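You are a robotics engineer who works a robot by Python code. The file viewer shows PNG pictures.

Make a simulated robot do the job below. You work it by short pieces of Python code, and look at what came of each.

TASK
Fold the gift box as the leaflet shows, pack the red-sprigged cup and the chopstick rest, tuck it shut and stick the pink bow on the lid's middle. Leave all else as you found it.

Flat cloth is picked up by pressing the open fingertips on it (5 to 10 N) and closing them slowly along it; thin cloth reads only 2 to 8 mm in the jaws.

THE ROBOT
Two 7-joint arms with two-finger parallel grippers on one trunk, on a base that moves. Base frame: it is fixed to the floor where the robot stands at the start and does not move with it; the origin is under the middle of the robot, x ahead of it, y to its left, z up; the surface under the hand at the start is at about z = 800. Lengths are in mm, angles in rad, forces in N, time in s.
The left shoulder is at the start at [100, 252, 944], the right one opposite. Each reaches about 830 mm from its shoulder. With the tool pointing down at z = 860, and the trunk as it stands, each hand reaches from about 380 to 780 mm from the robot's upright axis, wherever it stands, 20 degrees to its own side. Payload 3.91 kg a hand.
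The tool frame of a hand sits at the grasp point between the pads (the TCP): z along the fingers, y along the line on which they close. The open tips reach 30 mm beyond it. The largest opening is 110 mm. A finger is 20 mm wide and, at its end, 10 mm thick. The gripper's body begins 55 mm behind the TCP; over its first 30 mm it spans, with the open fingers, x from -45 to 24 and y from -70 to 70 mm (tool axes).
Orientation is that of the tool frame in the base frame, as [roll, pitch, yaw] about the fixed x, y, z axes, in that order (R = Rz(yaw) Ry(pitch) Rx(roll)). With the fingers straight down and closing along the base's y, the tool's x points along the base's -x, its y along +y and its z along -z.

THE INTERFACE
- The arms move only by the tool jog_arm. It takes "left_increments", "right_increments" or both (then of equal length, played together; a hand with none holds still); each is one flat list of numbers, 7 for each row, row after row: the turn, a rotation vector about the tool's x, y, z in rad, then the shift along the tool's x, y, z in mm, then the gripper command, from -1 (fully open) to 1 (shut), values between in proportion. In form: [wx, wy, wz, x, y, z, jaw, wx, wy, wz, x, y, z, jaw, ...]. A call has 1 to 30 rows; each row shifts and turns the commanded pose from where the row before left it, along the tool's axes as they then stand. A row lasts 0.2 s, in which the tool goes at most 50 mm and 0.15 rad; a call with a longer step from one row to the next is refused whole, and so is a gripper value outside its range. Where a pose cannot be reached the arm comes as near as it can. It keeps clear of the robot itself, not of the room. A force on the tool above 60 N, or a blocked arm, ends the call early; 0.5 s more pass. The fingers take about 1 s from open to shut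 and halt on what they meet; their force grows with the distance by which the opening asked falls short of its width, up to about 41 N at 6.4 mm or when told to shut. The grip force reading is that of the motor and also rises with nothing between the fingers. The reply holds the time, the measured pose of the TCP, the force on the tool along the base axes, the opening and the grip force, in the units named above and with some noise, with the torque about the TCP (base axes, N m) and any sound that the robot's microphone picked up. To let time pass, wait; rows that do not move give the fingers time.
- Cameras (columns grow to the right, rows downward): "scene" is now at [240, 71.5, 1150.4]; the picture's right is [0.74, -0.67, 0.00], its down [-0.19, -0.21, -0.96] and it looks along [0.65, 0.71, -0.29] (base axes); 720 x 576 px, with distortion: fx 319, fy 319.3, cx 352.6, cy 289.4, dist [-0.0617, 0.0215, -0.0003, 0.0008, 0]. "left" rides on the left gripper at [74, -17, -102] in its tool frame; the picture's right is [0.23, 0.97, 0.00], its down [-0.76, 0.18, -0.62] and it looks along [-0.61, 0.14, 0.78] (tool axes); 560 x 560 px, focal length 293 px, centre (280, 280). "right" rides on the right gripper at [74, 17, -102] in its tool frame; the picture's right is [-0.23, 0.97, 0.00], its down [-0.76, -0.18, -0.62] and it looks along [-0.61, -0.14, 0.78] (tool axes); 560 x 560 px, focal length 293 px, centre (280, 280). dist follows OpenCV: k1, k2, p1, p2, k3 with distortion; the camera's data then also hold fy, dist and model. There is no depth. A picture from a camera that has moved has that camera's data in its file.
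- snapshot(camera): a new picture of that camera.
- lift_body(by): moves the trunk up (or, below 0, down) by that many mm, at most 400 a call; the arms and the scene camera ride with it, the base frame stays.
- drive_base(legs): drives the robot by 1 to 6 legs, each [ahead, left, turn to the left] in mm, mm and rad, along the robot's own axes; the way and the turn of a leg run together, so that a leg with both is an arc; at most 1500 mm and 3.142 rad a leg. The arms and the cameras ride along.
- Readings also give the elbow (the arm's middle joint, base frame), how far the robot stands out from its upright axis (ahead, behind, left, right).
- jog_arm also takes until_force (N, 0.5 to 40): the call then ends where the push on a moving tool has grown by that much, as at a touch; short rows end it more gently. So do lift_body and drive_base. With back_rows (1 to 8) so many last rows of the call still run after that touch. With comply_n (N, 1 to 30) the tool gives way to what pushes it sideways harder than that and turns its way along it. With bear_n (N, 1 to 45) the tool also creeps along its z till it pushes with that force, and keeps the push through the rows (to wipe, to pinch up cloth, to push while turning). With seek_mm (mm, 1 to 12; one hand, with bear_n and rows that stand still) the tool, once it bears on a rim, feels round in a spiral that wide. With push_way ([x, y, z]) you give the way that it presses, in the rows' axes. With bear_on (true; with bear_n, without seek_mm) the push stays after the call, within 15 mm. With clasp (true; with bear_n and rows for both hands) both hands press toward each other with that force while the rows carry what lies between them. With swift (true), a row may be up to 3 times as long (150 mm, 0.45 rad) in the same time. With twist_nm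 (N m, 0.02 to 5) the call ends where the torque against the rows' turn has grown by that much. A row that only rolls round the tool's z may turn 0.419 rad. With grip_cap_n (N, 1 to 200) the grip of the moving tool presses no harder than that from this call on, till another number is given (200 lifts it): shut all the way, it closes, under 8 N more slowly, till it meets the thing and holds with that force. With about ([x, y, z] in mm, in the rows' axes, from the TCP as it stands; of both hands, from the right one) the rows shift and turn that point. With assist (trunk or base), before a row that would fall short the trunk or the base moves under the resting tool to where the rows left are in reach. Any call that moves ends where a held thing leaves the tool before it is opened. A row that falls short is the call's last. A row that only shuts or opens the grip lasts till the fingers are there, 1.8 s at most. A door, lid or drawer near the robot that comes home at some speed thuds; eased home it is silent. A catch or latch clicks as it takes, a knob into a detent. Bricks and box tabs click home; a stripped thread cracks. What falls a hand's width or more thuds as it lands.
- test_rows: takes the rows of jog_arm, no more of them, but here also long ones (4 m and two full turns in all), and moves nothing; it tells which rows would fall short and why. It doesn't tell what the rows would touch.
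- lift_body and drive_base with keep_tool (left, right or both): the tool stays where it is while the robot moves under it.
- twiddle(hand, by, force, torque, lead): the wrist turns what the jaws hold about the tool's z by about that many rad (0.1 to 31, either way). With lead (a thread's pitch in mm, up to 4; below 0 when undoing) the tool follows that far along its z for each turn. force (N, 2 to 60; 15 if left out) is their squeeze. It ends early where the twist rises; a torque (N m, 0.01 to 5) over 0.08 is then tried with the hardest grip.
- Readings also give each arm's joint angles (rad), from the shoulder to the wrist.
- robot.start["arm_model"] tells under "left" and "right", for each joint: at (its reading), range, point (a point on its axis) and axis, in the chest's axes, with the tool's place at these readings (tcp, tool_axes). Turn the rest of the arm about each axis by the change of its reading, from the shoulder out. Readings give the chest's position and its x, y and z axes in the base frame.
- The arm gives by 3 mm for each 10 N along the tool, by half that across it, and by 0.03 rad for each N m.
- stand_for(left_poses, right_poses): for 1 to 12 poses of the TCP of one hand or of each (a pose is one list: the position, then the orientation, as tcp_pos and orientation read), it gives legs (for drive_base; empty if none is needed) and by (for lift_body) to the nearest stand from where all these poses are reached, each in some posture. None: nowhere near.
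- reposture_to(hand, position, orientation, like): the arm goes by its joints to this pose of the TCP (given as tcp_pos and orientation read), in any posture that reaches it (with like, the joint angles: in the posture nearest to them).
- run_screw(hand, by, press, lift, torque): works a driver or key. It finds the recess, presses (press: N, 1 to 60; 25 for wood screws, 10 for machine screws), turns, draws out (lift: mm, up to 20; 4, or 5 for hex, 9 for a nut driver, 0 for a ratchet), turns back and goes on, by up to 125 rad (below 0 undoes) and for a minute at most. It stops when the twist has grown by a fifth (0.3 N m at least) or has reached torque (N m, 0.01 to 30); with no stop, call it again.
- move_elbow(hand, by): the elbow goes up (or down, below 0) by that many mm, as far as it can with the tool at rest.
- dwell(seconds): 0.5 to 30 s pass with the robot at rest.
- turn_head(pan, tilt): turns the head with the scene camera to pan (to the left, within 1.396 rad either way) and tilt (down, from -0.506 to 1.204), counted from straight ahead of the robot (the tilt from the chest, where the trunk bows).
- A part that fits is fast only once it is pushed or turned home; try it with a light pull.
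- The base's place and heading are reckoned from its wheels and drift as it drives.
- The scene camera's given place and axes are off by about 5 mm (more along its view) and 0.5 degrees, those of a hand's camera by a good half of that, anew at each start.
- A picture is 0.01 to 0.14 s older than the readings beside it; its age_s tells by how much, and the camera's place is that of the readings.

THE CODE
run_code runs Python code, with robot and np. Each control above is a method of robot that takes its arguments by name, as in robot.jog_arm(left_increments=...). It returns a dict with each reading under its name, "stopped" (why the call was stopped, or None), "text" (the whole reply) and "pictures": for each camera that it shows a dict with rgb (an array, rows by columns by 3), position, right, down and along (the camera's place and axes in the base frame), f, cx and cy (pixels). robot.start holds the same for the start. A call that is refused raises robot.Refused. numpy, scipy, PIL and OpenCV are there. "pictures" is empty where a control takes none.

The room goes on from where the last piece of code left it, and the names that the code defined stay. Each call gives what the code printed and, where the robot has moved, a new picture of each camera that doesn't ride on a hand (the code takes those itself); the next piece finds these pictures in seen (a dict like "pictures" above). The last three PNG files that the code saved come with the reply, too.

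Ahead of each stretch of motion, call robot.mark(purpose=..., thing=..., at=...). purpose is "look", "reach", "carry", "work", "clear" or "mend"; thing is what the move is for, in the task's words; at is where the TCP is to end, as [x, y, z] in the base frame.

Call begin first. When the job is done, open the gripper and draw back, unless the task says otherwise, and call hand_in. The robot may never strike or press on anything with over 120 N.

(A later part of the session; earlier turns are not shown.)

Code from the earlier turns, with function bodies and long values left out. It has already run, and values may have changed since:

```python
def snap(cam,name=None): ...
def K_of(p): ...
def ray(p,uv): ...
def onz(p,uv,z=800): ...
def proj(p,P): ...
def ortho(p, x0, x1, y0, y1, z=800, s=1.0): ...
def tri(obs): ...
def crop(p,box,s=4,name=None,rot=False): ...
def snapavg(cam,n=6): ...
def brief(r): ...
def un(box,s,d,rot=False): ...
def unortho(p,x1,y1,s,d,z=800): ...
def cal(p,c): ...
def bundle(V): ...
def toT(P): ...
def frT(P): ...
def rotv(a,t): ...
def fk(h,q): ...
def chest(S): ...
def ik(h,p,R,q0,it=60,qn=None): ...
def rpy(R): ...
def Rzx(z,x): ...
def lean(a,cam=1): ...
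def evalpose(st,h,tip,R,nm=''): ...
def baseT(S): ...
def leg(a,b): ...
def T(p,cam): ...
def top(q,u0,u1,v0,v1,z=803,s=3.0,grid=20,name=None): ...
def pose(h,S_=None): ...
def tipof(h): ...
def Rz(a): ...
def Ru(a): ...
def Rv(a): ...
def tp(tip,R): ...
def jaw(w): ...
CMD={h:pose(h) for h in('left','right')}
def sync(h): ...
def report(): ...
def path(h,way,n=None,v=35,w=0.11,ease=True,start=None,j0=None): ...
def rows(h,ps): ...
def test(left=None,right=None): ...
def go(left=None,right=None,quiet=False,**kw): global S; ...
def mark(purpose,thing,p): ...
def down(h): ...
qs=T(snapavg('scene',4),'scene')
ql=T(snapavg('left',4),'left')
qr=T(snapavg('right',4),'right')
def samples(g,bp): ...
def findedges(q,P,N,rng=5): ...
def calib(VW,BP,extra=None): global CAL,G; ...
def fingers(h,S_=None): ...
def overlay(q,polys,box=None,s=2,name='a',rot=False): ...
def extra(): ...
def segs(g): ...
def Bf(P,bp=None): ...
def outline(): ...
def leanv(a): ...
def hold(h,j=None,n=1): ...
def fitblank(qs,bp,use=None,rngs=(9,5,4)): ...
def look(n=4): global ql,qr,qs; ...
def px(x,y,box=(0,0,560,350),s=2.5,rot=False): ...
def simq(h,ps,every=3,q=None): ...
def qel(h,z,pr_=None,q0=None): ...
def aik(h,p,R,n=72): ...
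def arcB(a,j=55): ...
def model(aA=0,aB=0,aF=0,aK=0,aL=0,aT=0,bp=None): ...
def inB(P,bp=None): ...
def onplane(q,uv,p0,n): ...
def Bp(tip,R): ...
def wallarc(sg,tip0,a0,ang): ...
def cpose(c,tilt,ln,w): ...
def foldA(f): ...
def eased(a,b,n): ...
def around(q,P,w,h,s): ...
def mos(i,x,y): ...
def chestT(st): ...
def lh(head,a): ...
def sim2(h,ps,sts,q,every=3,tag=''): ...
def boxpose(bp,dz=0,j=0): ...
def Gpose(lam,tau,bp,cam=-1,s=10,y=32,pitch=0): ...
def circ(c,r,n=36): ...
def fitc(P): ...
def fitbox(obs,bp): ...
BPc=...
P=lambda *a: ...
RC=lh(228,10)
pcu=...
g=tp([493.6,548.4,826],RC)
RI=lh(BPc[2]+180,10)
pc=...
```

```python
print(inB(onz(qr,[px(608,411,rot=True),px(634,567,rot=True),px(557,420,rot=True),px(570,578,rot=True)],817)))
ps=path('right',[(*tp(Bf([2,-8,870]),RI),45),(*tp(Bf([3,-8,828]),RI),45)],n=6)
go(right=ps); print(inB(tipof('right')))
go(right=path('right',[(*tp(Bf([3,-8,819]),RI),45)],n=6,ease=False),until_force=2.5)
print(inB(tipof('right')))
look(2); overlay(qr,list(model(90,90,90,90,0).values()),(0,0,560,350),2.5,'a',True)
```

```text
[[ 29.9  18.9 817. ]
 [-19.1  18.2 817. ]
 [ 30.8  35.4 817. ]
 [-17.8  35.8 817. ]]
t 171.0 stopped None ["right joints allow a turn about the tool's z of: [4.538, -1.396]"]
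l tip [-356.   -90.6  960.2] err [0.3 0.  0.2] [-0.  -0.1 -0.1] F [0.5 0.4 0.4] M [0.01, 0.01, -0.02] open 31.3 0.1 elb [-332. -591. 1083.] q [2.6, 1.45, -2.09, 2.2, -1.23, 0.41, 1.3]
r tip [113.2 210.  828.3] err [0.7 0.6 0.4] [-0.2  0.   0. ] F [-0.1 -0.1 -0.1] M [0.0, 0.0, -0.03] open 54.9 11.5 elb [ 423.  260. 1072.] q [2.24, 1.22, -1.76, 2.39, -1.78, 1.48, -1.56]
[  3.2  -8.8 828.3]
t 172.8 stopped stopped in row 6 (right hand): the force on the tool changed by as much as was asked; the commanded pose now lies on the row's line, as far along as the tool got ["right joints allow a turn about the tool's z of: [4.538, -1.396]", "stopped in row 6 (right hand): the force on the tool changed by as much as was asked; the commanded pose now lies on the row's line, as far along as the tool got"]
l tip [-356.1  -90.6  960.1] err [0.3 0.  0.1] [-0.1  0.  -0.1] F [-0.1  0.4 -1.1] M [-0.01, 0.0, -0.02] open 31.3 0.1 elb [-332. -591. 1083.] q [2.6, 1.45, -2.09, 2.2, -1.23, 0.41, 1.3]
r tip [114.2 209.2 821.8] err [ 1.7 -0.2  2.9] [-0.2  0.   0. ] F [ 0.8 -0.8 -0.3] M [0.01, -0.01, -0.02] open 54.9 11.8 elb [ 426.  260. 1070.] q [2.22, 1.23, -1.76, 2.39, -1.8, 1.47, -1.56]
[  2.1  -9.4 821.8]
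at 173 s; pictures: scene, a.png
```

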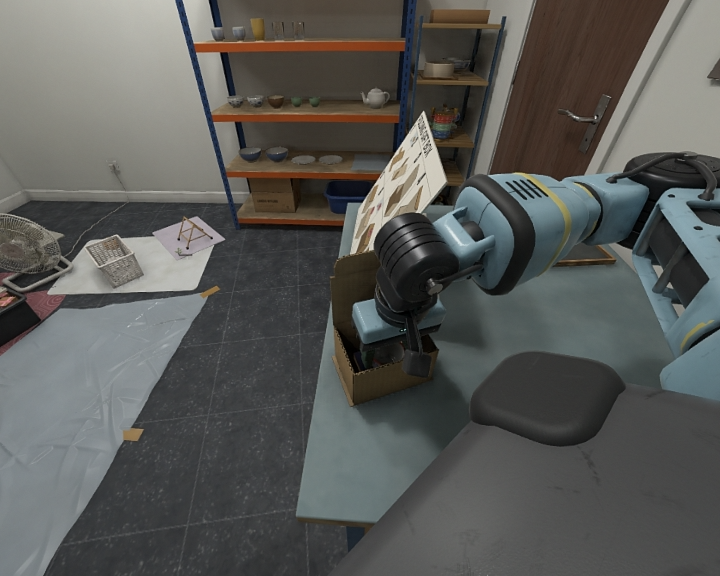

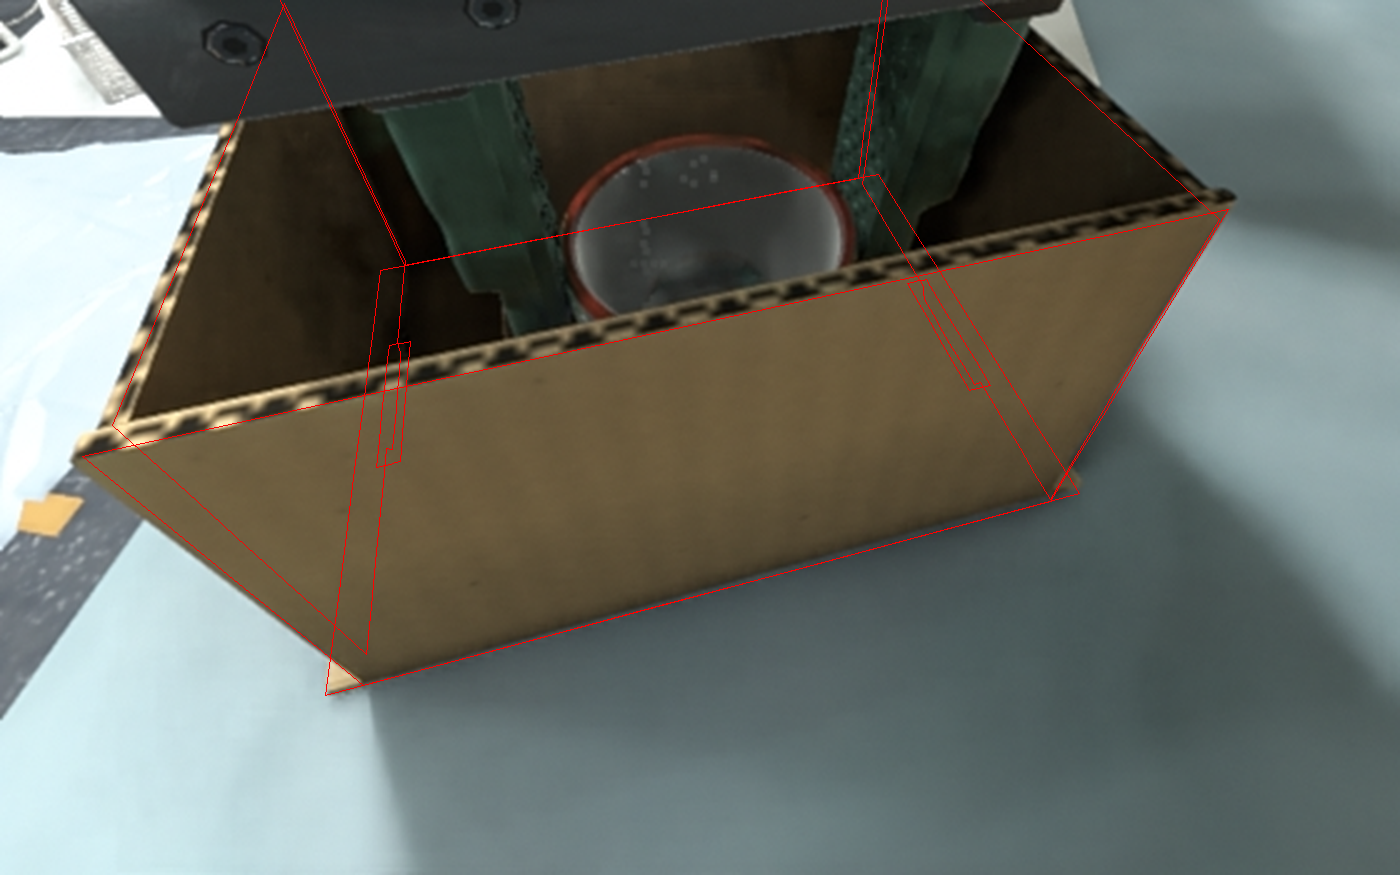

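```python
CMD['right']=tp(Bf([3,-8,821.6]),RI); g=tp(Bf([3,-7.7,821.2]),RI)
ps=[(*g,61),(*g,61)]+path('right',[(*tp(Bf([2,-7,848]),RI),61),(*tp(Bf([-3,-6,896]),RI),61)],start=g,j0=61,n=5)
mark('clear','red-sprigged cup',ps[-1][0]); go(right=ps)
look(); overlay(qr,list(model(90,90,90,90,0).values()),(0,0,560,350),2.5,'a',True)
RH=leanv(65)
r5=path('right',[(*Bp([-12,-95,902],Rz(60)@leanv(10)),70),(*Bp([-8,-115,885],Rz(25)@leanv(40)),105),(*Bp([0,-88,850],RH),110)],w=.105)
print(len(r5)); simq('right',r5+path('right',[(*Bp([0,-36,834],RH),110)],start=r5[-1][:2]),3)
l5=path('left',[(*Gpose(0,0,BPc,-1,s=16,y=190),30),(*Gpose(0,0,BPc,-1,s=16,y=85),30)],n=len(r5)); simq('left',l5,4); test(l5,r5)
```

```text
t 174.6 stopped None ["right joints allow a turn about the tool's z of: [4.538, -1.396]"]
l tip [-356.1  -90.6  960.1] err [0.3 0.  0.1] [-0.1  0.  -0.1] F [ 0.3 -0.1  0.1] M [-0.01, -0.01, -0.02] open 31.3 0.0 elb [-332. -591. 1083.] q [2.6, 1.45, -2.09, 2.2, -1.23, 0.41, 1.3]
r tip [115.3 203.6 896.8] err [2.4 0.5 0.9] [-0.2  0.   0. ] F [-0.4  0.1  0. ] M [-0.02, 0.01, -0.01] open 60.8 0.0 elb [ 424.  259. 1091.] q [2.35, 1.22, -1.62, 2.4, -1.58, 1.62, -1.57]
20
0 [2.35, 1.25, -1.61, 2.39, -1.54, 1.62, -1.55] 0.0 E [ 433.  255. 1091.] W [ 134.  179. 1114.]
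3 [2.35, 1.37, -1.61, 2.32, -1.42, 1.65, -1.52] 0.0 E [ 468.  238. 1084.] W [ 162.  217. 1119.]
6 [2.35, 1.51, -1.61, 2.22, -1.27, 1.69, -1.48] 0.0 E [ 506.  214. 1074.] W [ 205.  267. 1118.]
9 [2.31, 1.63, -1.65, 2.1, -1.11, 1.56, -1.43] 0.0 E [ 536.  189. 1064.] W [ 255.  312. 1092.]
12 [2.27, 1.74, -1.71, 2.01, -0.92, 1.43, -1.4] 0.0 E [ 561.  162. 1056.] W [ 310.  341. 1056.]
15 [2.24, 1.83, -1.84, 2.01, -0.76, 1.18, -1.48] 0.0 E [ 580.  137. 1050.] W [ 346.  333. 1002.]
18 [2.24, 1.89, -1.99, 2.03, -0.59, 0.99, -1.59] 0.0 E [ 590.  121. 1043.] W [368. 317. 957.]
21 [2.25, 1.79, -2.13, 2.1, -0.51, 0.74, -1.64] 0.0 E [ 572.  147. 1043.] W [325. 291. 927.]
0 [2.6, 1.4, -2.08, 2.19, -1.17, 0.42, 1.32] 0.0 E [-339. -578. 1087.] W [-374. -272. 1061.]
4 [2.5, 1.16, -2.0, 2.08, -0.83, 0.47, 1.32] 0.0 E [-369. -506. 1110.] W [-368. -200. 1068.]
8 [2.3, 0.84, -1.82, 1.84, -0.44, 0.62, 1.32] 0.0 E [-385. -396. 1098.] W [-355.  -91. 1055.]
12 [2.1, 0.47, -1.67, 1.47, -0.14, 0.85, 1.38] 0.0 E [-360. -275. 1052.] W [-322.   30. 1015.]
16 [2.01, 0.18, -1.62, 1.21, -0.01, 0.94, 1.43] 0.0 E [-307. -194. 1021.] W [-258.  109.  984.]
19 [2.0, 0.05, -1.62, 1.18, -0.01, 0.83, 1.43] 0.0 E [-276. -162. 1018.] W [-194.  134.  984.]
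test: every row is in reach
at 175 s; pictures: scene, a.png
```

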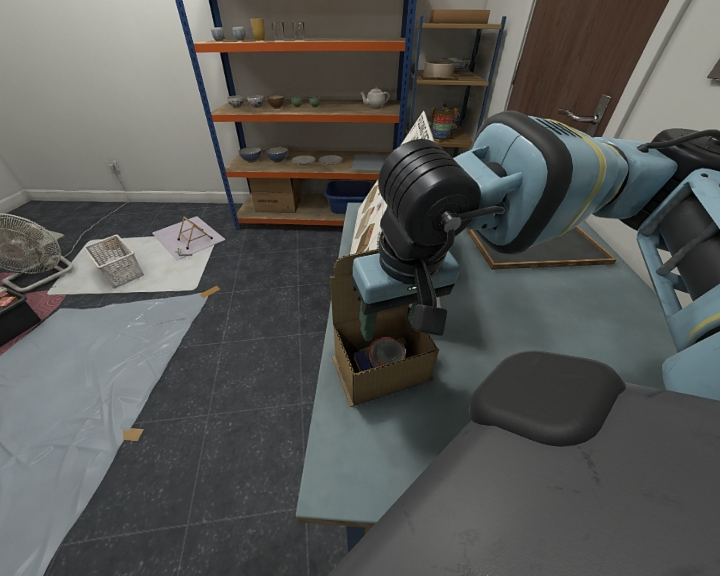

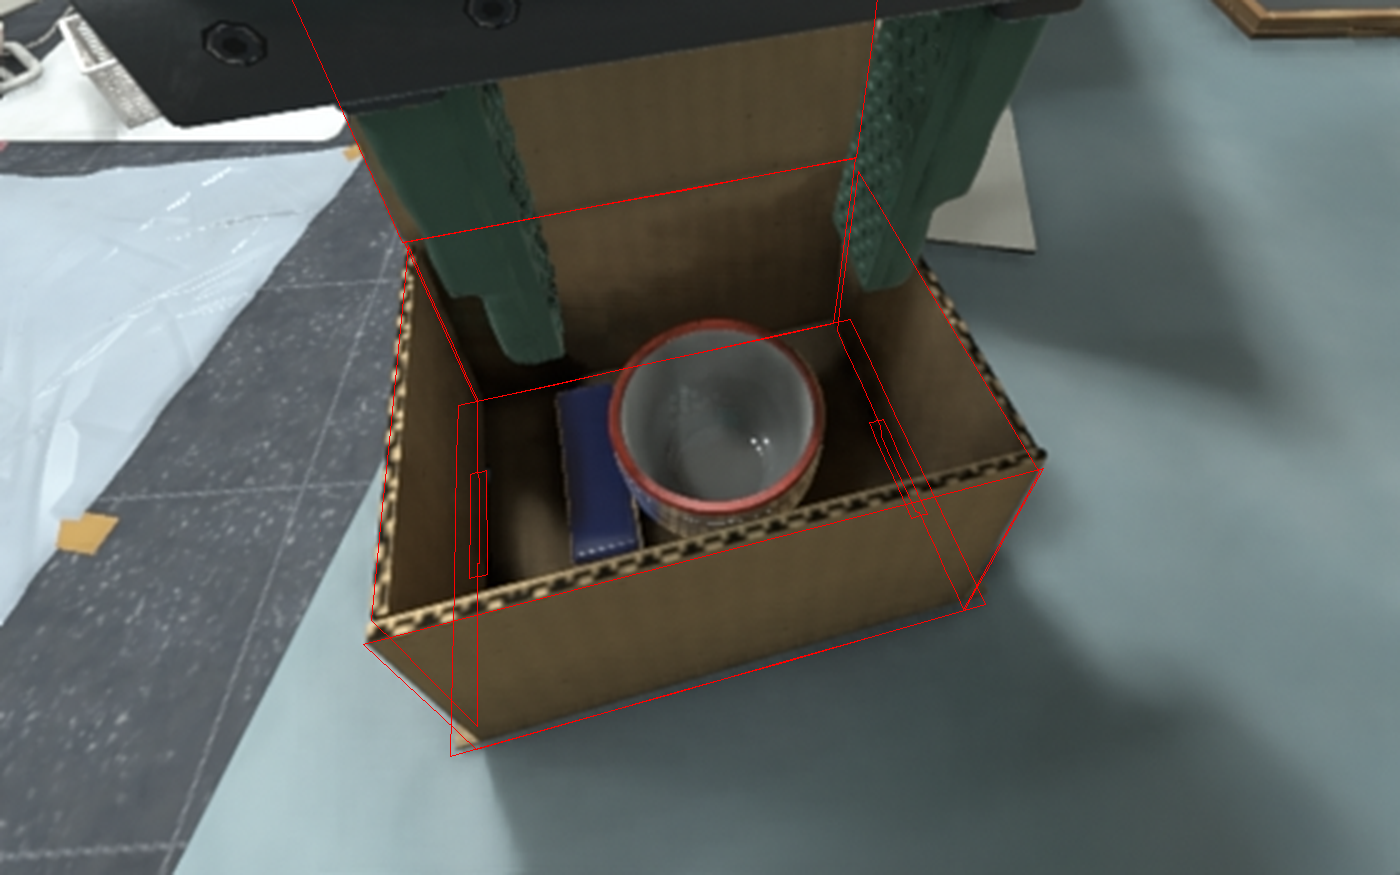

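```python
from scipy.spatial import cKDTree
def boxpts(x0,x1,y0,y1,z0,z1,d=6):
    g=np.array(np.meshgrid(*[np.linspace(a,b,int(abs(b-a)/d)+2) for a,b in((x0,x1),(y0,y1),(z0,z1))])).reshape(3,-1).T; return g
def quad(a,b,c,d=5):
    a,b,c=map(np.array,(a,b,c)); s,t=np.meshgrid(np.linspace(0,1,int(np.linalg.norm(b-a)/d)+2),np.linspace(0,1,int(np.linalg.norm(c-a)/d)+2)); return a+s.reshape(-1,1)*(b-a)+t.reshape(-1,1)*(c-a)
LEAF=cKDTree(np.r_[quad((33,316,800),(183,312,1064),(50,740,800)),quad((33,316,803),(223,311,803),(50,740,803)),quad((216,392,803),(150,395,1000),(100,397,803))])
def clear(h,ps,lid=True):
    m=model(90,90,90,90,0 if lid else 90,0 if lid else 90); BT=cKDTree(np.concatenate([quad(m[k][0],m[k][1],m[k][3]) for k in('back','front','lid')]+[quad(m[k][0],m[k][5],m[k][7]) for k in 'AB']+([quad(Bf([47,-57,969]),Bf([47,57,969]),Bf([47,-57,1000]))] if lid else [])))
    out=[]
    for p,R,w in ps:
        P=np.r_[boxpts(-10,10,w/2,w/2+11,5,30),boxpts(-10,10,-w/2-11,-w/2,5,30),boxpts(-11,11,w/2,w/2+21,-55,5),boxpts(-11,11,-w/2-21,-w/2,-55,5),boxpts(-24,24,-62,62,-75,-55),boxpts(-30,30,-62,62,-110,-75),boxpts(-47,-24,-30,30,-115,-65)]@R.T+p
        C=np.array([[80,17 if h=='right' else -17,-112],[0,0,-130],[0,0,-190]])@R.T+p; r=np.array([25,45,70])
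        out.append([int(min(t.query(P)[0].min(),(t.query(C)[0]-r).min())) for t in(LEAF,BT)]+[int(min(P[:,2].min(),(C[:,2]-r).min())-800)])
    out=np.array(out); print(h,'leaflet',out[:,0].tolist(),'\n  box',out[:,1].tolist(),'\n  table',out[:,2].min())
r5=path('right',[(*tp(Bf([-8,-100,902]),lh(283,8)),70),(*Bp([-10,-160,895],Rz(55)@leanv(15)),95),(*Bp([-6,-140,870],Rz(15)@leanv(55)),110),(*Bp([0,-86,846],RH),110)],w=.108)
print(len(r5)); simq('right',r5,3); clear('right',r5+path('right',[(*Bp([0,-36,834],RH),110)],start=r5[-1][:2],j0=110))
l5=path('left',[(*Gpose(0,0,BPc,-1,s=16,y=190),30),(*Gpose(0,0,BPc,-1,s=16,y=80),30)],n=len(r5)); test(l5,r5)
clear('left',l5+[(*Gpose(np.interp(t,[0,.6,1],[0,12,74]),np.interp(t,[0,.6,1],[0,96,104]),BPc,-1,s=16,y=39),3) for t in np.linspace(0,1,16)])
```

```text
21
0 [2.35, 1.3, -1.61, 2.42, -1.57, 1.64, -1.59] 0.0 E [ 447.  248. 1089.] W [ 148.  177. 1115.]
3 [2.38, 1.55, -1.6, 2.42, -1.52, 1.69, -1.7] 0.0 E [ 516.  206. 1072.] W [ 211.  209. 1120.]
6 [2.37, 1.63, -1.61, 2.26, -1.36, 1.71, -1.68] 0.0 E [ 536.  189. 1065.] W [ 241.  265. 1116.]
9 [2.34, 1.7, -1.65, 2.07, -1.18, 1.69, -1.63] 0.0 E [ 552.  172. 1059.] W [ 285.  323. 1097.]
12 [2.3, 1.78, -1.74, 1.97, -0.96, 1.53, -1.59] 0.0 E [ 568.  153. 1052.] W [ 332.  351. 1056.]
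15 [2.28, 1.84, -1.84, 1.9, -0.75, 1.38, -1.59] 0.0 E [ 581.  135. 1047.] W [ 372.  359. 1011.]
18 [2.27, 1.88, -1.97, 1.96, -0.62, 1.13, -1.6] 0.0 E [ 589.  122. 1042.] W [378. 334. 967.]
20 [2.28, 1.9, -2.08, 2.03, -0.54, 0.93, -1.64] 0.0 E [ 592.  118. 1037.] W [371. 310. 939.]
right leaflet [63, 60, 58, 50, 38, 28, 21, 20, 28, 37, 47, 58, 59, 63, 67, 63, 59, 52, 47, 41, 36, 36, 35] 
  box [18, 18, 18, 23, 19, 22, 28, 36, 44, 43, 44, 46, 46, 47, 49, 52, 55, 47, 37, 29, 21, 8, 8] 
  table 24
test: every row is in reach
left leaflet [563, 548, 532, 514, 495, 474, 453, 430, 405, 380, 353, 326, 301, 277, 255, 234, 212, 189, 169, 150, 132, 100, 103, 105, 108, 110, 113, 114, 114, 113, 112, 120, 128, 136, 142, 147, 151] 
  box [463, 448, 431, 412, 393, 372, 349, 326, 302, 276, 249, 223, 198, 174, 153, 133, 109, 84, 61, 41, 23, 2, 1, 2, 2, 4, 8, 12, 18, 19, 16, 27, 37, 31, 20, 9, 2] 
  table 16
at 175 s; pictures: scene
```

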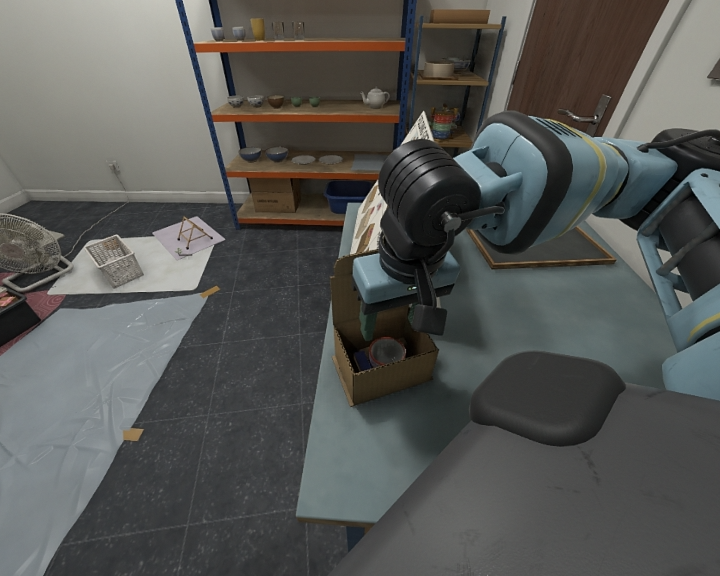

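```python
RH=leanv(60); BPc[:2]=Bf([.7,-.3,0])[:2]
r5=path('right',[(*tp(Bf([-8,-100,902]),lh(283,8)),70),(*Bp([-24,-165,895],Rz(55)@leanv(14)),95),(*Bp([-8,-135,870],Rz(15)@leanv(50)),110),(*Bp([0,-84,848],RH),110)],w=.108)
clear('right',r5); simq('right',r5,30)
l5=path('left',[(*Gpose(0,0,BPc,-1,s=16,y=190),30),(*Gpose(0,0,BPc,-1,s=16,y=78),30)],n=len(r5))
if test(l5,r5):
    mark('reach','gift box tuck flap',Gpose(0,0,BPc,-1,s=16,y=39)[0]); go(left=l5,right=r5)
look(); M=list(model(90,90,90,90,0).values()); overlay(qr,M+fingers('right'),(0,0,560,350),2.5,'a'); overlay(ql,M+fingers('left'),(0,0,560,350),2.5,'b',True)
```

```text
right leaflet [63, 59, 57, 49, 39, 32, 28, 31, 39, 47, 55, 64, 62, 63, 65, 60, 54, 49, 43, 38] 
  box [18, 19, 18, 23, 21, 27, 34, 45, 52, 50, 48, 47, 46, 46, 47, 49, 42, 34, 25, 18] 
  table 39
0 [2.35, 1.3, -1.61, 2.42, -1.57, 1.64, -1.59] 0.0 E [ 448.  248. 1089.] W [ 148.  177. 1115.]
19 [2.29, 1.9, -2.03, 2.07, -0.67, 0.93, -1.49] 0.0 E [ 592.  118. 1038.] W [361. 307. 958.]
test: every row is in reach
t 179.6 stopped None ["left joints allow a turn about the tool's z of: [5.061, -1.92]", "right joints allow a turn about the tool's z of: [5.934, -1.745]"]
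l tip [ 15.6 218.3 987.7] err [-0.8 -1.   3.4] [0.1 0.1 0.1] F [-0.2 -0.4 -0.2] M [0.04, -0.01, 0.0] open 31.3 0.1 elb [-272. -160. 1011.] q [1.97, 0.04, -1.57, 1.18, -0.09, 0.82, 1.48]
r tip [186.2 237.5 848. ] err [1.9 1.6 0.1] [ 0.1 -0.2 -0.1] F [-1.2 -0.4 -0.8] M [0.01, 0.02, -0.01] open 108.0 0.1 elb [ 594.  116. 1035.] q [2.3, 1.9, -2.03, 2.06, -0.68, 0.94, -1.49]
at 180 s; pictures: scene, a.png, b.png
```

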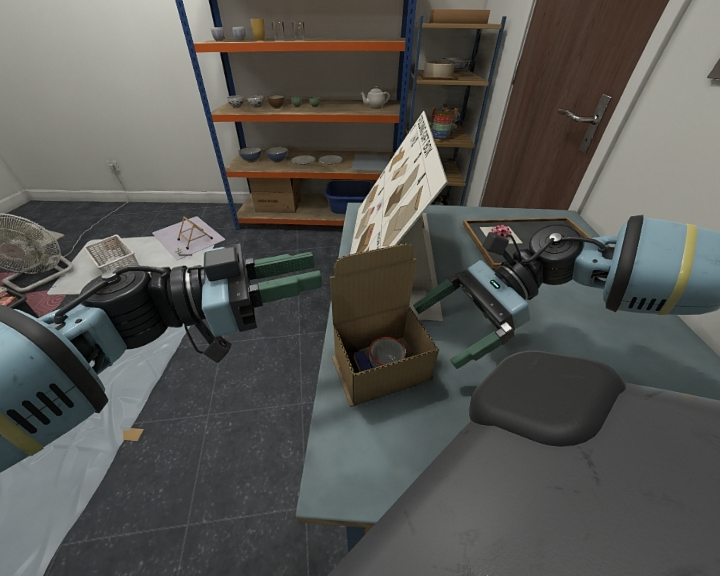

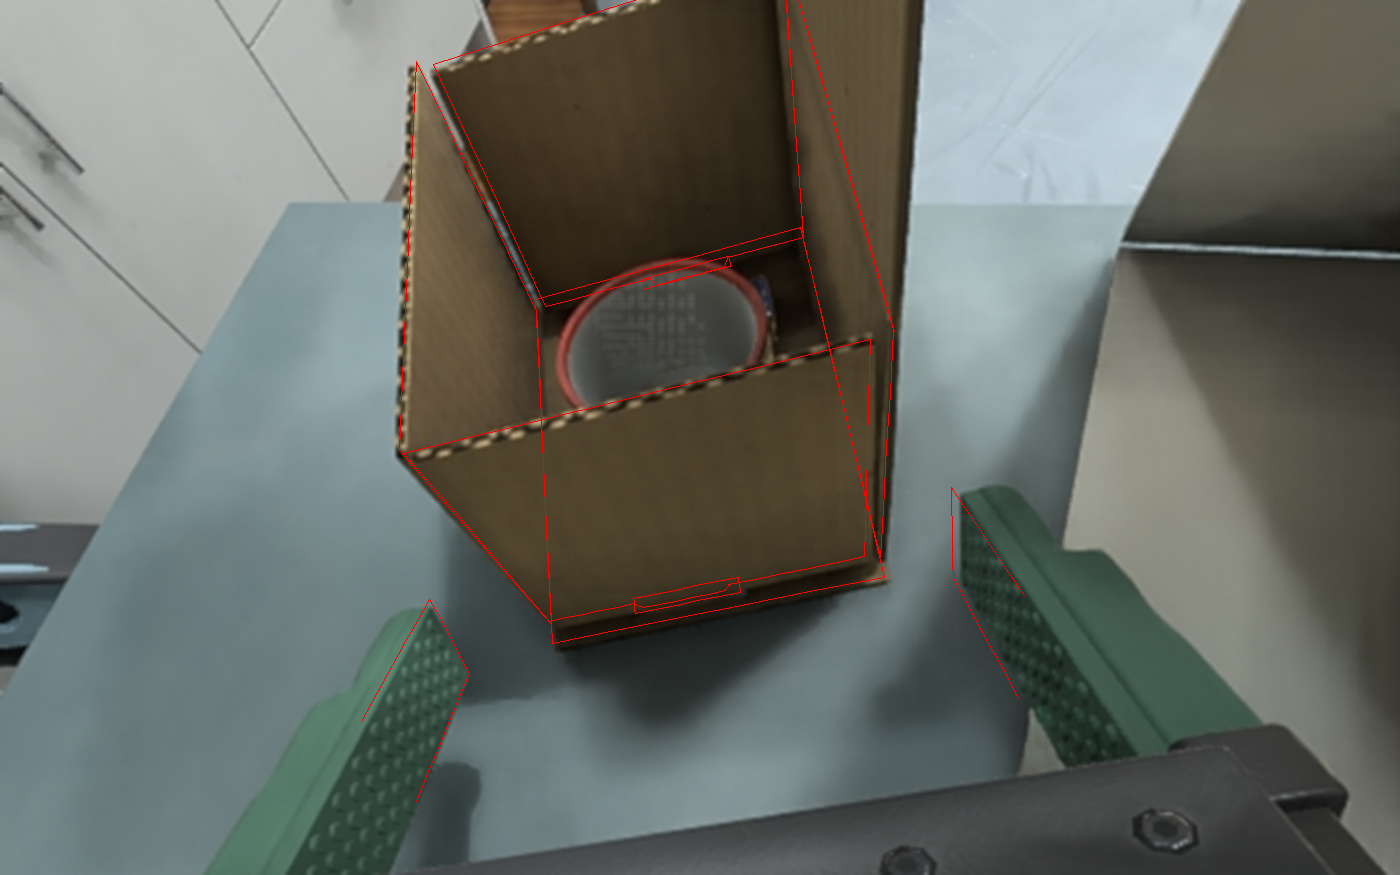

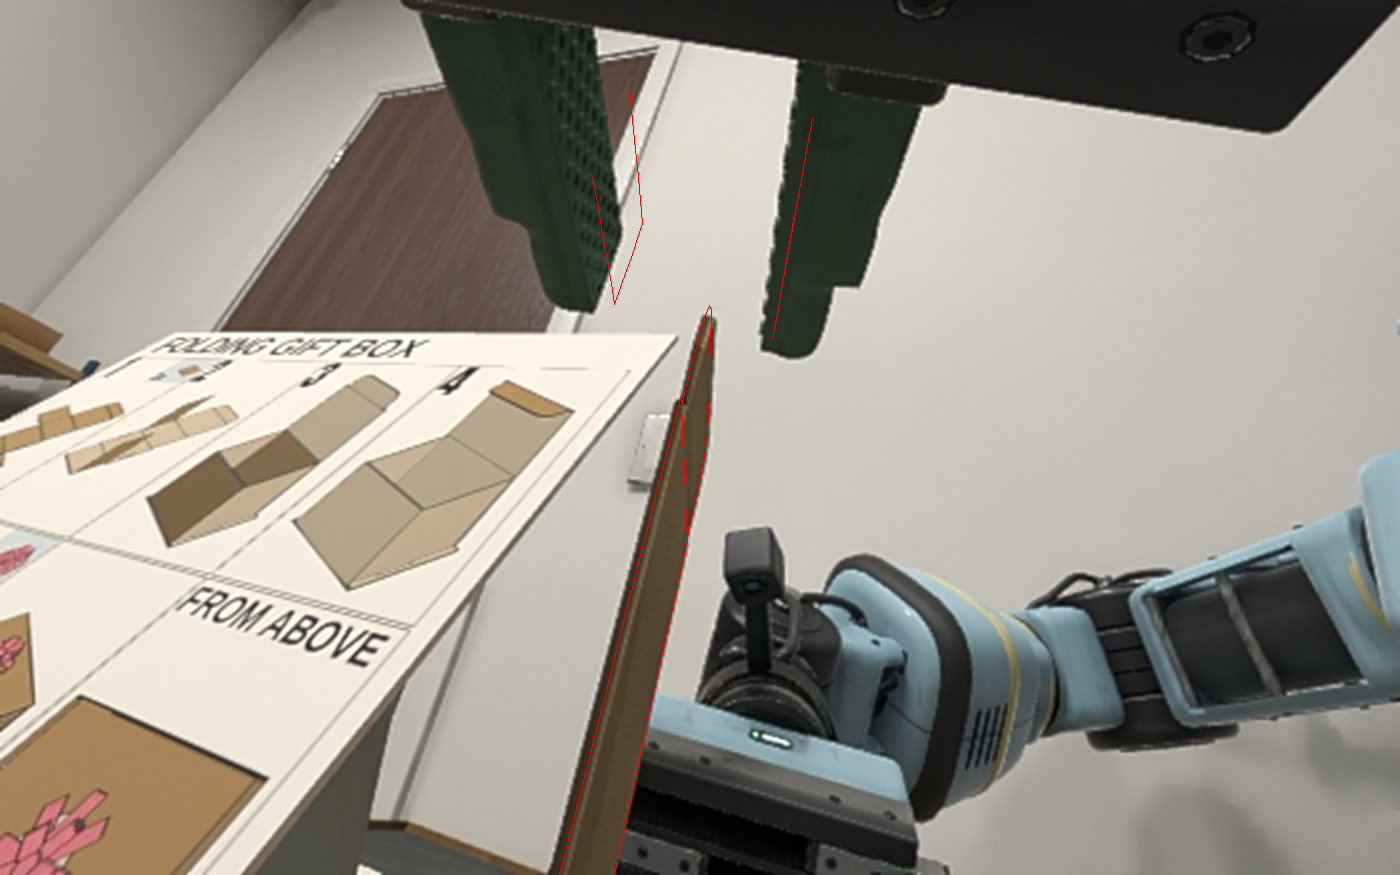

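```python
import inspect
report()
print(BPc)
```

```text
t 179.6 stopped None ["left joints allow a turn about the tool's z of: [5.061, -1.92]", "right joints allow a turn about the tool's z of: [5.934, -1.745]"]
l tip [ 15.6 218.3 987.7] err [-0.8 -1.   3.4] [0.1 0.1 0.1] F [-0.2 -0.4 -0.2] M [0.04, -0.01, 0.0] open 31.3 0.1 elb [-272. -160. 1011.] q [1.97, 0.04, -1.57, 1.18, -0.09, 0.82, 1.48]
r tip [186.2 237.5 848. ] err [1.9 1.6 0.1] [ 0.1 -0.2 -0.1] F [-1.2 -0.4 -0.8] M [0.01, 0.02, -0.01] open 108.0 0.1 elb [ 594.  116. 1035.] q [2.3, 1.9, -2.03, 2.06, -0.68, 0.94, -1.49]
[106.3 204.5 111.8]
at 180 s; pictures: none, as the robot has not moved
```

```python
look(4)
m=model(90,90,90,90,0,0)
overlay(qs,list(m.values())+fingers('left')+fingers('right'),s=2,name='a')
overlay(ql,list(m.values())+fingers('left'),s=2,name='b',rot=True)
overlay(qr,list(m.values())+fingers('right'),s=2,name='c')
import os;print([f for f in os.listdir('.') if f.endswith('png')], os.getcwd())
```

```text
['s0.png', 'sA.png', 'a.png', 'c.png', 'sB.png', 'l0.png', 'r0.png', 'o.png', 'b.png'] /workdir/runs/start0
at 180 s; pictures: a.png, b.png, c.png
```

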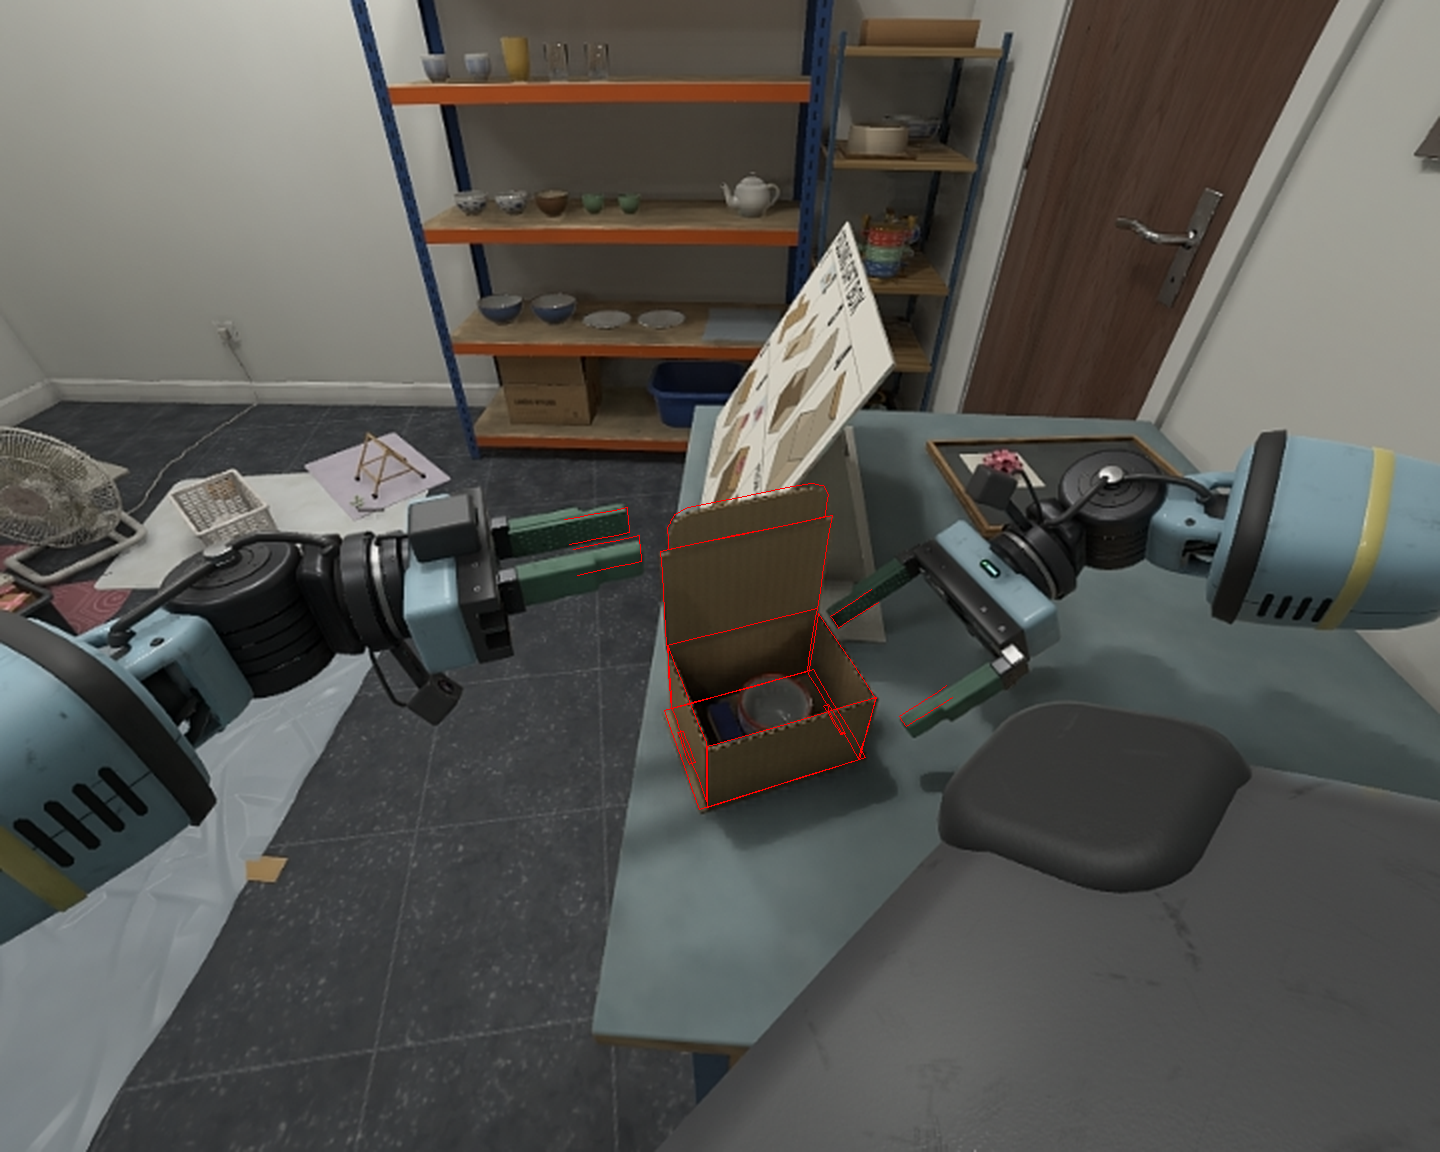

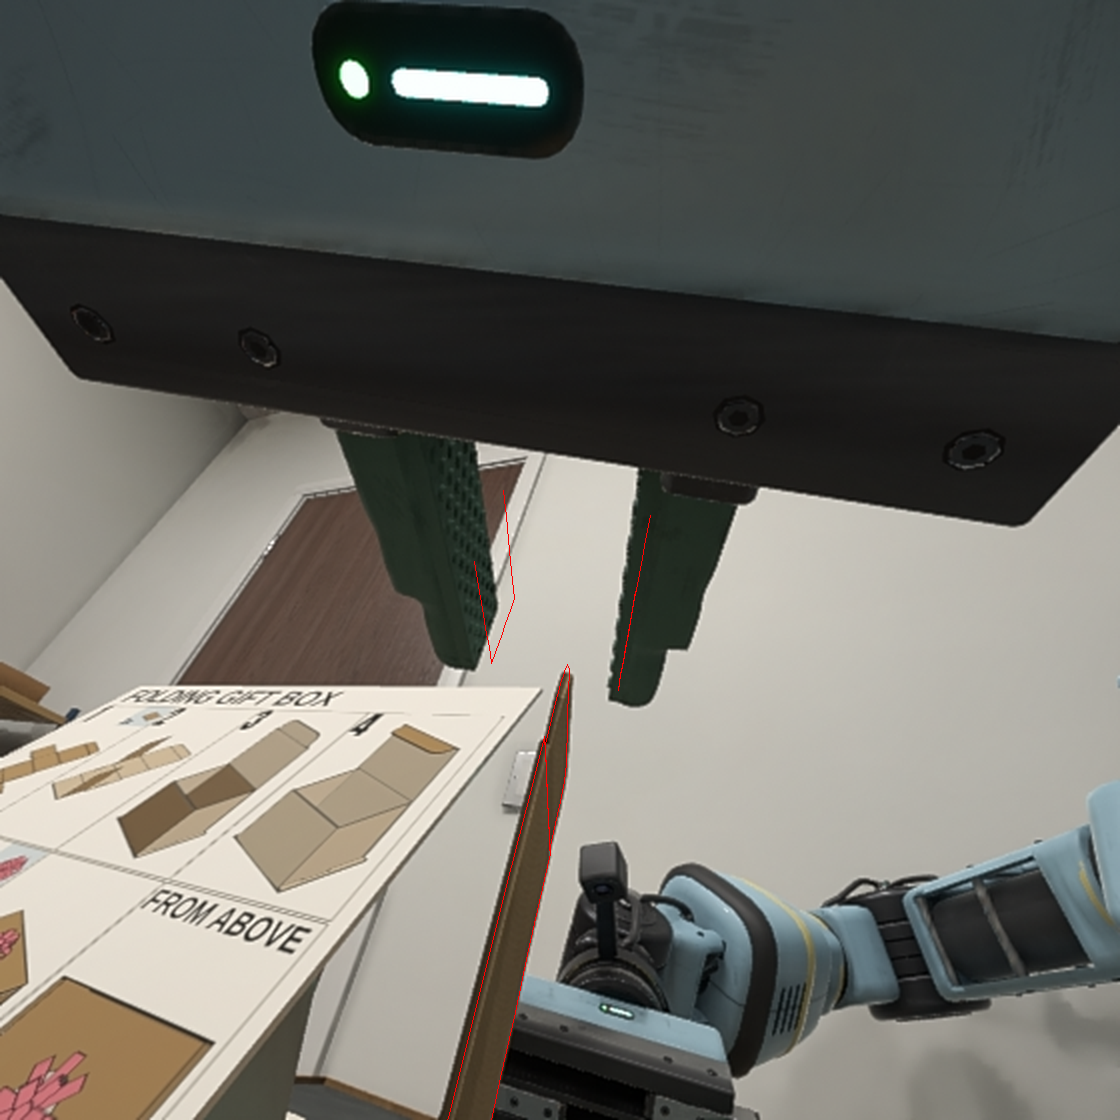

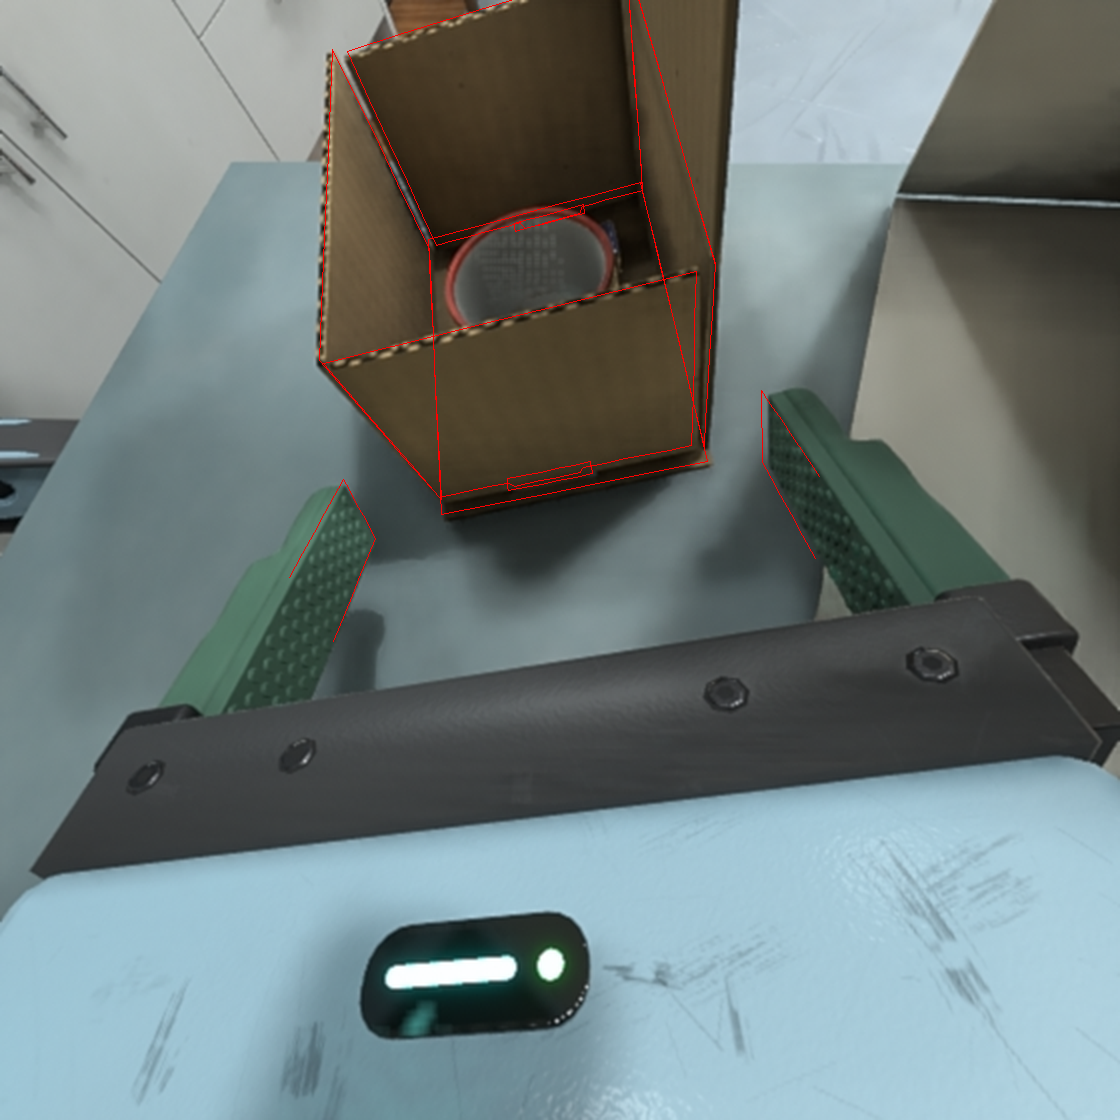

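View /workdir/runs/start0/sA.png

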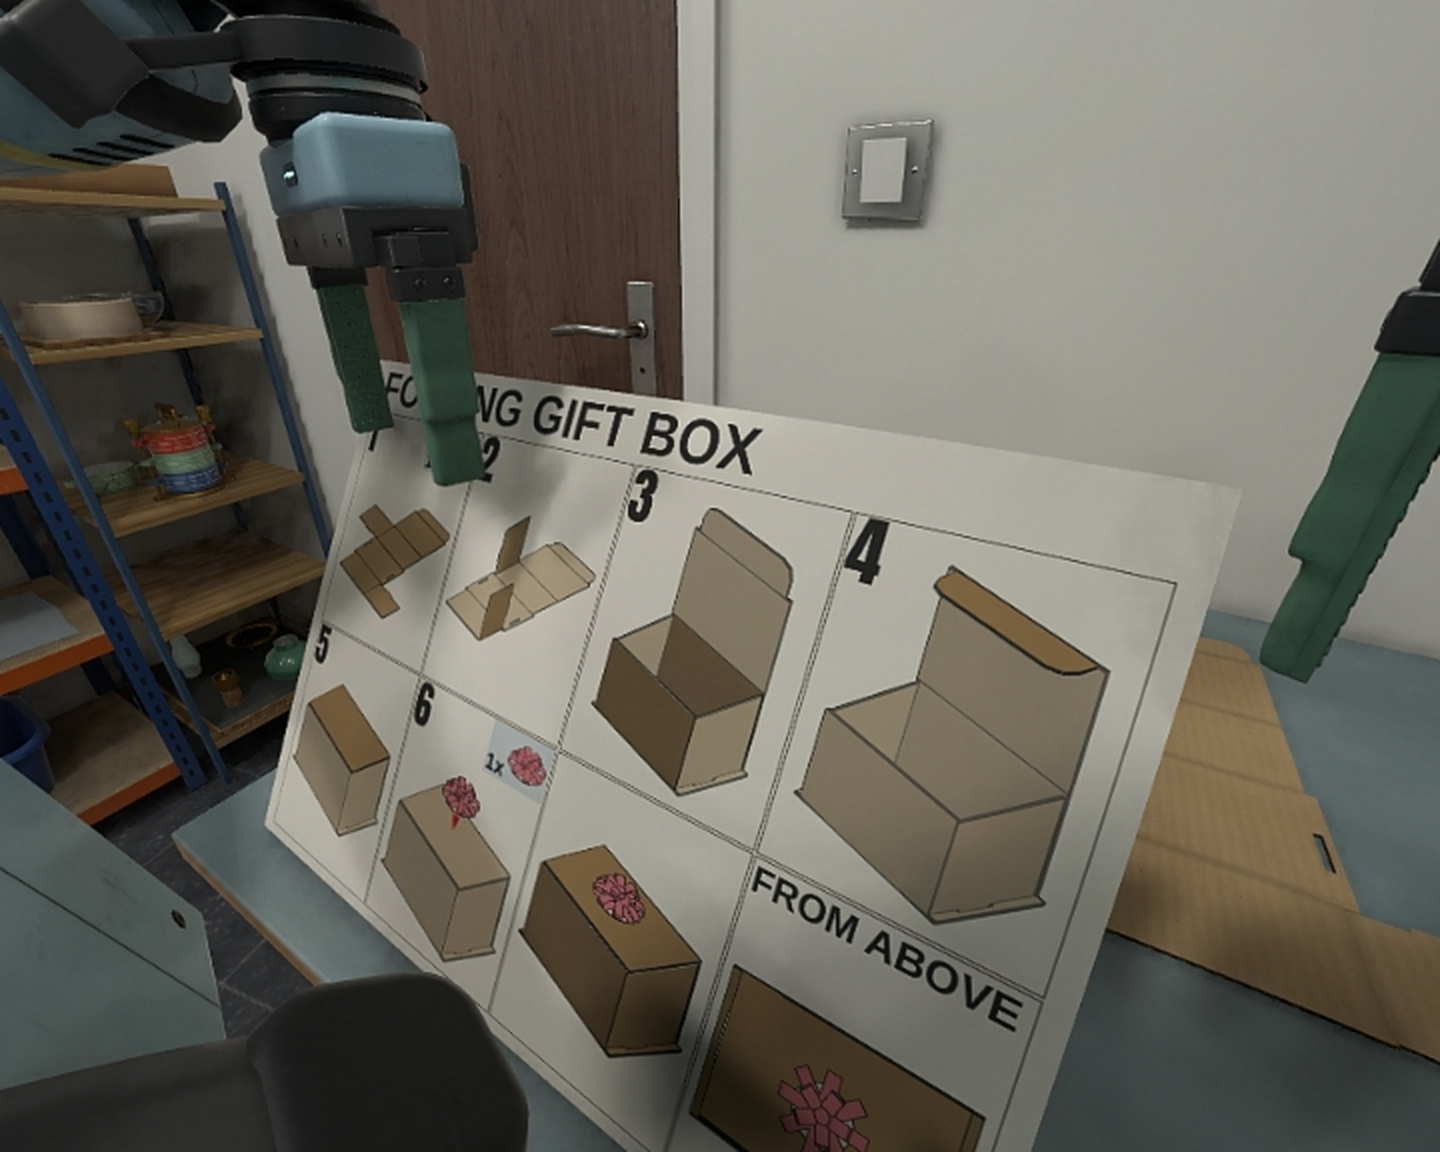

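```python
print(inB(tipof('left')),inB(tipof('right')))
pr=path('right',[(*Bp([0,-36,835],RH),110)],n=6)
pl=path('left',[(*Gpose(0,0,BPc,-1,s=14,y=39),26)],n=6)
test(pl,pr)
clear('right',pr); clear('left',pl)
way=[(*Gpose(l,t,BPc,-1,s=16,y=39),0) for l,t in [(2,15),(4,30),(6,45),(8,60),(10,75),(12,90),(14,104),(24,104),(34,104),(44,104),(54,104),(64,104),(74,104)]]
q=simq('left',pl,0); simq('left',way,1,q=q); clear('left',way)
print([ (j['range']) for j in robot.start['arm_model']['left']['joints']] if 'joints' in robot.start['arm_model']['left'] else robot.start['arm_model']['left'])
```

```text
[ 46.5  79.1 987.7] [  0.8 -86.5 848. ]
test: every row is in reach
right leaflet [38, 37, 37, 38, 38, 37] 
  box [13, 8, 8, 8, 8, 8] 
  table 26
left leaflet [125, 119, 112, 105, 99, 95] 
  box [18, 15, 14, 13, 13, 13] 
  table 77
0 [1.93, -0.04, -1.52, 1.18, -0.18, 0.75, 1.24] 0.0 E [-251. -146.  998.] W [-149.  145.  984.]
1 [1.89, -0.02, -1.47, 1.22, -0.28, 0.74, 0.99] 0.0 E [-254. -151.  986.] W [-146.  138.  981.]
2 [1.84, -0.01, -1.42, 1.26, -0.38, 0.73, 0.75] 0.0 E [-255. -156.  973.] W [-144.  132.  978.]
3 [1.79, -0.0, -1.37, 1.29, -0.48, 0.73, 0.51] 0.0 E [-253. -161.  959.] W [-141.  126.  973.]
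4 [1.74, -0.0, -1.33, 1.31, -0.57, 0.74, 0.26] 0.0 E [-250. -165.  945.] W [-140.  122.  968.]
5 [1.7, -0.01, -1.28, 1.32, -0.66, 0.76, 0.01] 0.0 E [-245. -168.  931.] W [-139.  120.  963.]
6 [1.65, -0.02, -1.23, 1.32, -0.74, 0.79, -0.23] 0.0 E [-240. -170.  919.] W [-138.  118.  958.]
7 [1.61, 0.01, -1.22, 1.38, -0.8, 0.77, -0.37] 0.0 E [-241. -180.  906.] W [-133.  106.  951.]
8 [1.56, 0.02, -1.21, 1.43, -0.86, 0.76, -0.52] 0.0 E [-240. -189.  893.] W [-129.   95.  941.]
9 [1.51, 0.04, -1.19, 1.47, -0.91, 0.76, -0.68] 0.0 E [-237. -198.  879.] W [-125.   86.  929.]
10 [1.46, 0.04, -1.17, 1.49, -0.96, 0.77, -0.86] 0.0 E [-232. -206.  866.] W [-122.   78.  916.]
11 [1.41, 0.04, -1.15, 1.49, -1.0, 0.79, -1.04] 0.0 E [-225. -213.  853.] W [-120.   73.  902.]
12 [1.36, 0.03, -1.13, 1.48, -1.04, 0.82, -1.23] 0.0 E [-216. -219.  841.] W [-119.   71.  887.]
left leaflet [104, 107, 111, 114, 114, 113, 113, 121, 129, 136, 142, 148, 151] 
  box [1, 2, 7, 11, 20, 19, 16, 27, 38, 31, 20, 9, 2] 
  table 16
{'at': [0.8861, 2.09631, 0.46548, 1.92719, 2.35201, -1.93784, 0.58224], 'range': [[-1.15192, 2.96706], [-0.40143, 2.56563], [-2.56563, 2.56563], [0.03491, 2.51327], [-2.86234, 2.86234], [-2.00713, 2.00713], [-3.00197, 3.00197]], 'point': [[20.0, 182.0, 0.0], [20.0, 252.0, 0.0], [-18.8, 338.4, 31.7], [-101.4, 533.1, 133.7], [-71.9, 504.7, 228.0], [8.2, 397.5, 388.4], [42.6, 397.5, 345.5]], 'axis': [[0.0, -1.0, 0.0], [0.6324, 0.0, 0.7746], [0.3886, -0.8651, -0.3172], [0.8827, 0.4483, -0.1411], [-0.3833, 0.5129, -0.7681], [-0.4285, -0.8355, -0.3441], [-0.6262, 0.0, 0.7797]], 'slides': [False, False, False, False, False, False, False], 'tcp': [127.2, 397.5, 240.3], 'tool_axes': [[-0.7797, -0.0005, -0.6262], [-0.0004, 1.0, -0.0003], [0.6262, 0.0, -0.7797]]}
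at 180 s; pictures: scene
```

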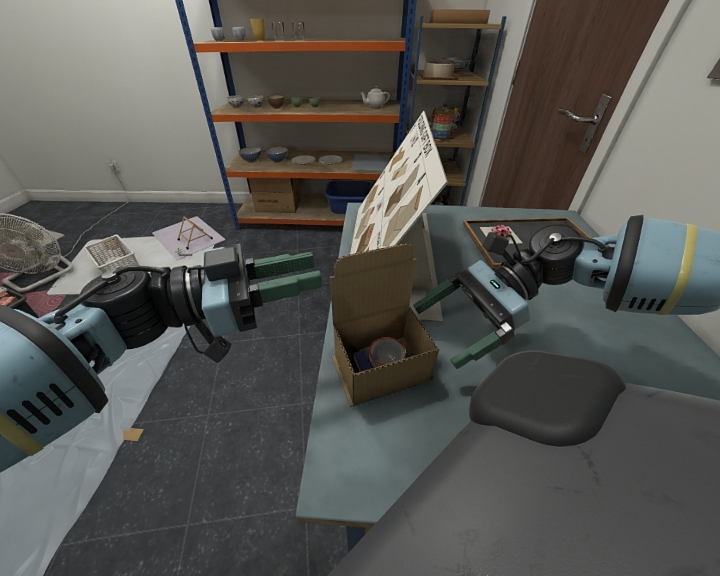

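```python
pr=path('right',[(*Bp([0,-36,835],RH),110)],n=5)
pl=path('left',[(*Gpose(0,0,BPc,-1,s=12.5,y=39),18)],n=5)
mark('reach','tuck flap of the gift box',pl[-1][0])
go(pl,pr)
print(inB(tipof('left')),inB(tipof('right')))
look(4)
m=model(90,90,90,90,0,0)
overlay(qs,list(m.values())+fingers('left')+fingers('right'),box=(280,220,480,420),s=5,name='a')
overlay(ql,list(m.values())+fingers('left'),box=(160,60,400,340),s=4,name='b',rot=True)
overlay(qr,list(m.values())+fingers('right'),s=2,name='c')
```

```text
t 181.0 stopped None ["left joints allow a turn about the tool's z of: [4.887, -1.92]", "right joints allow a turn about the tool's z of: [4.712, -1.745]"]
l tip [ 51.9 232.7 984. ] err [-0.7 -0.9  3.2] [ 0.   0.  -0.2] F [-0.6  0.2 -0.4] M [-0.01, -0.04, -0.01] open 17.9 0.0 elb [-247. -142. 1011.] q [1.96, -0.05, -1.57, 1.13, -0.09, 0.78, 1.48]
r tip [140.8 217.3 836.7] err [ 1.1 -0.7  1.8] [ 0.1 -0.2 -0.1] F [0.8 0.3 0.8] M [0.0, 0.0, 0.03] open 108.0 0.1 elb [ 575.  142. 1044.] q [2.26, 1.79, -2.07, 2.14, -0.69, 0.75, -1.45]
[ 46.4  40.  984. ] [ -1.  -36.8 836.7]
at 181 s; pictures: scene, a.png, b.png, c.png
```

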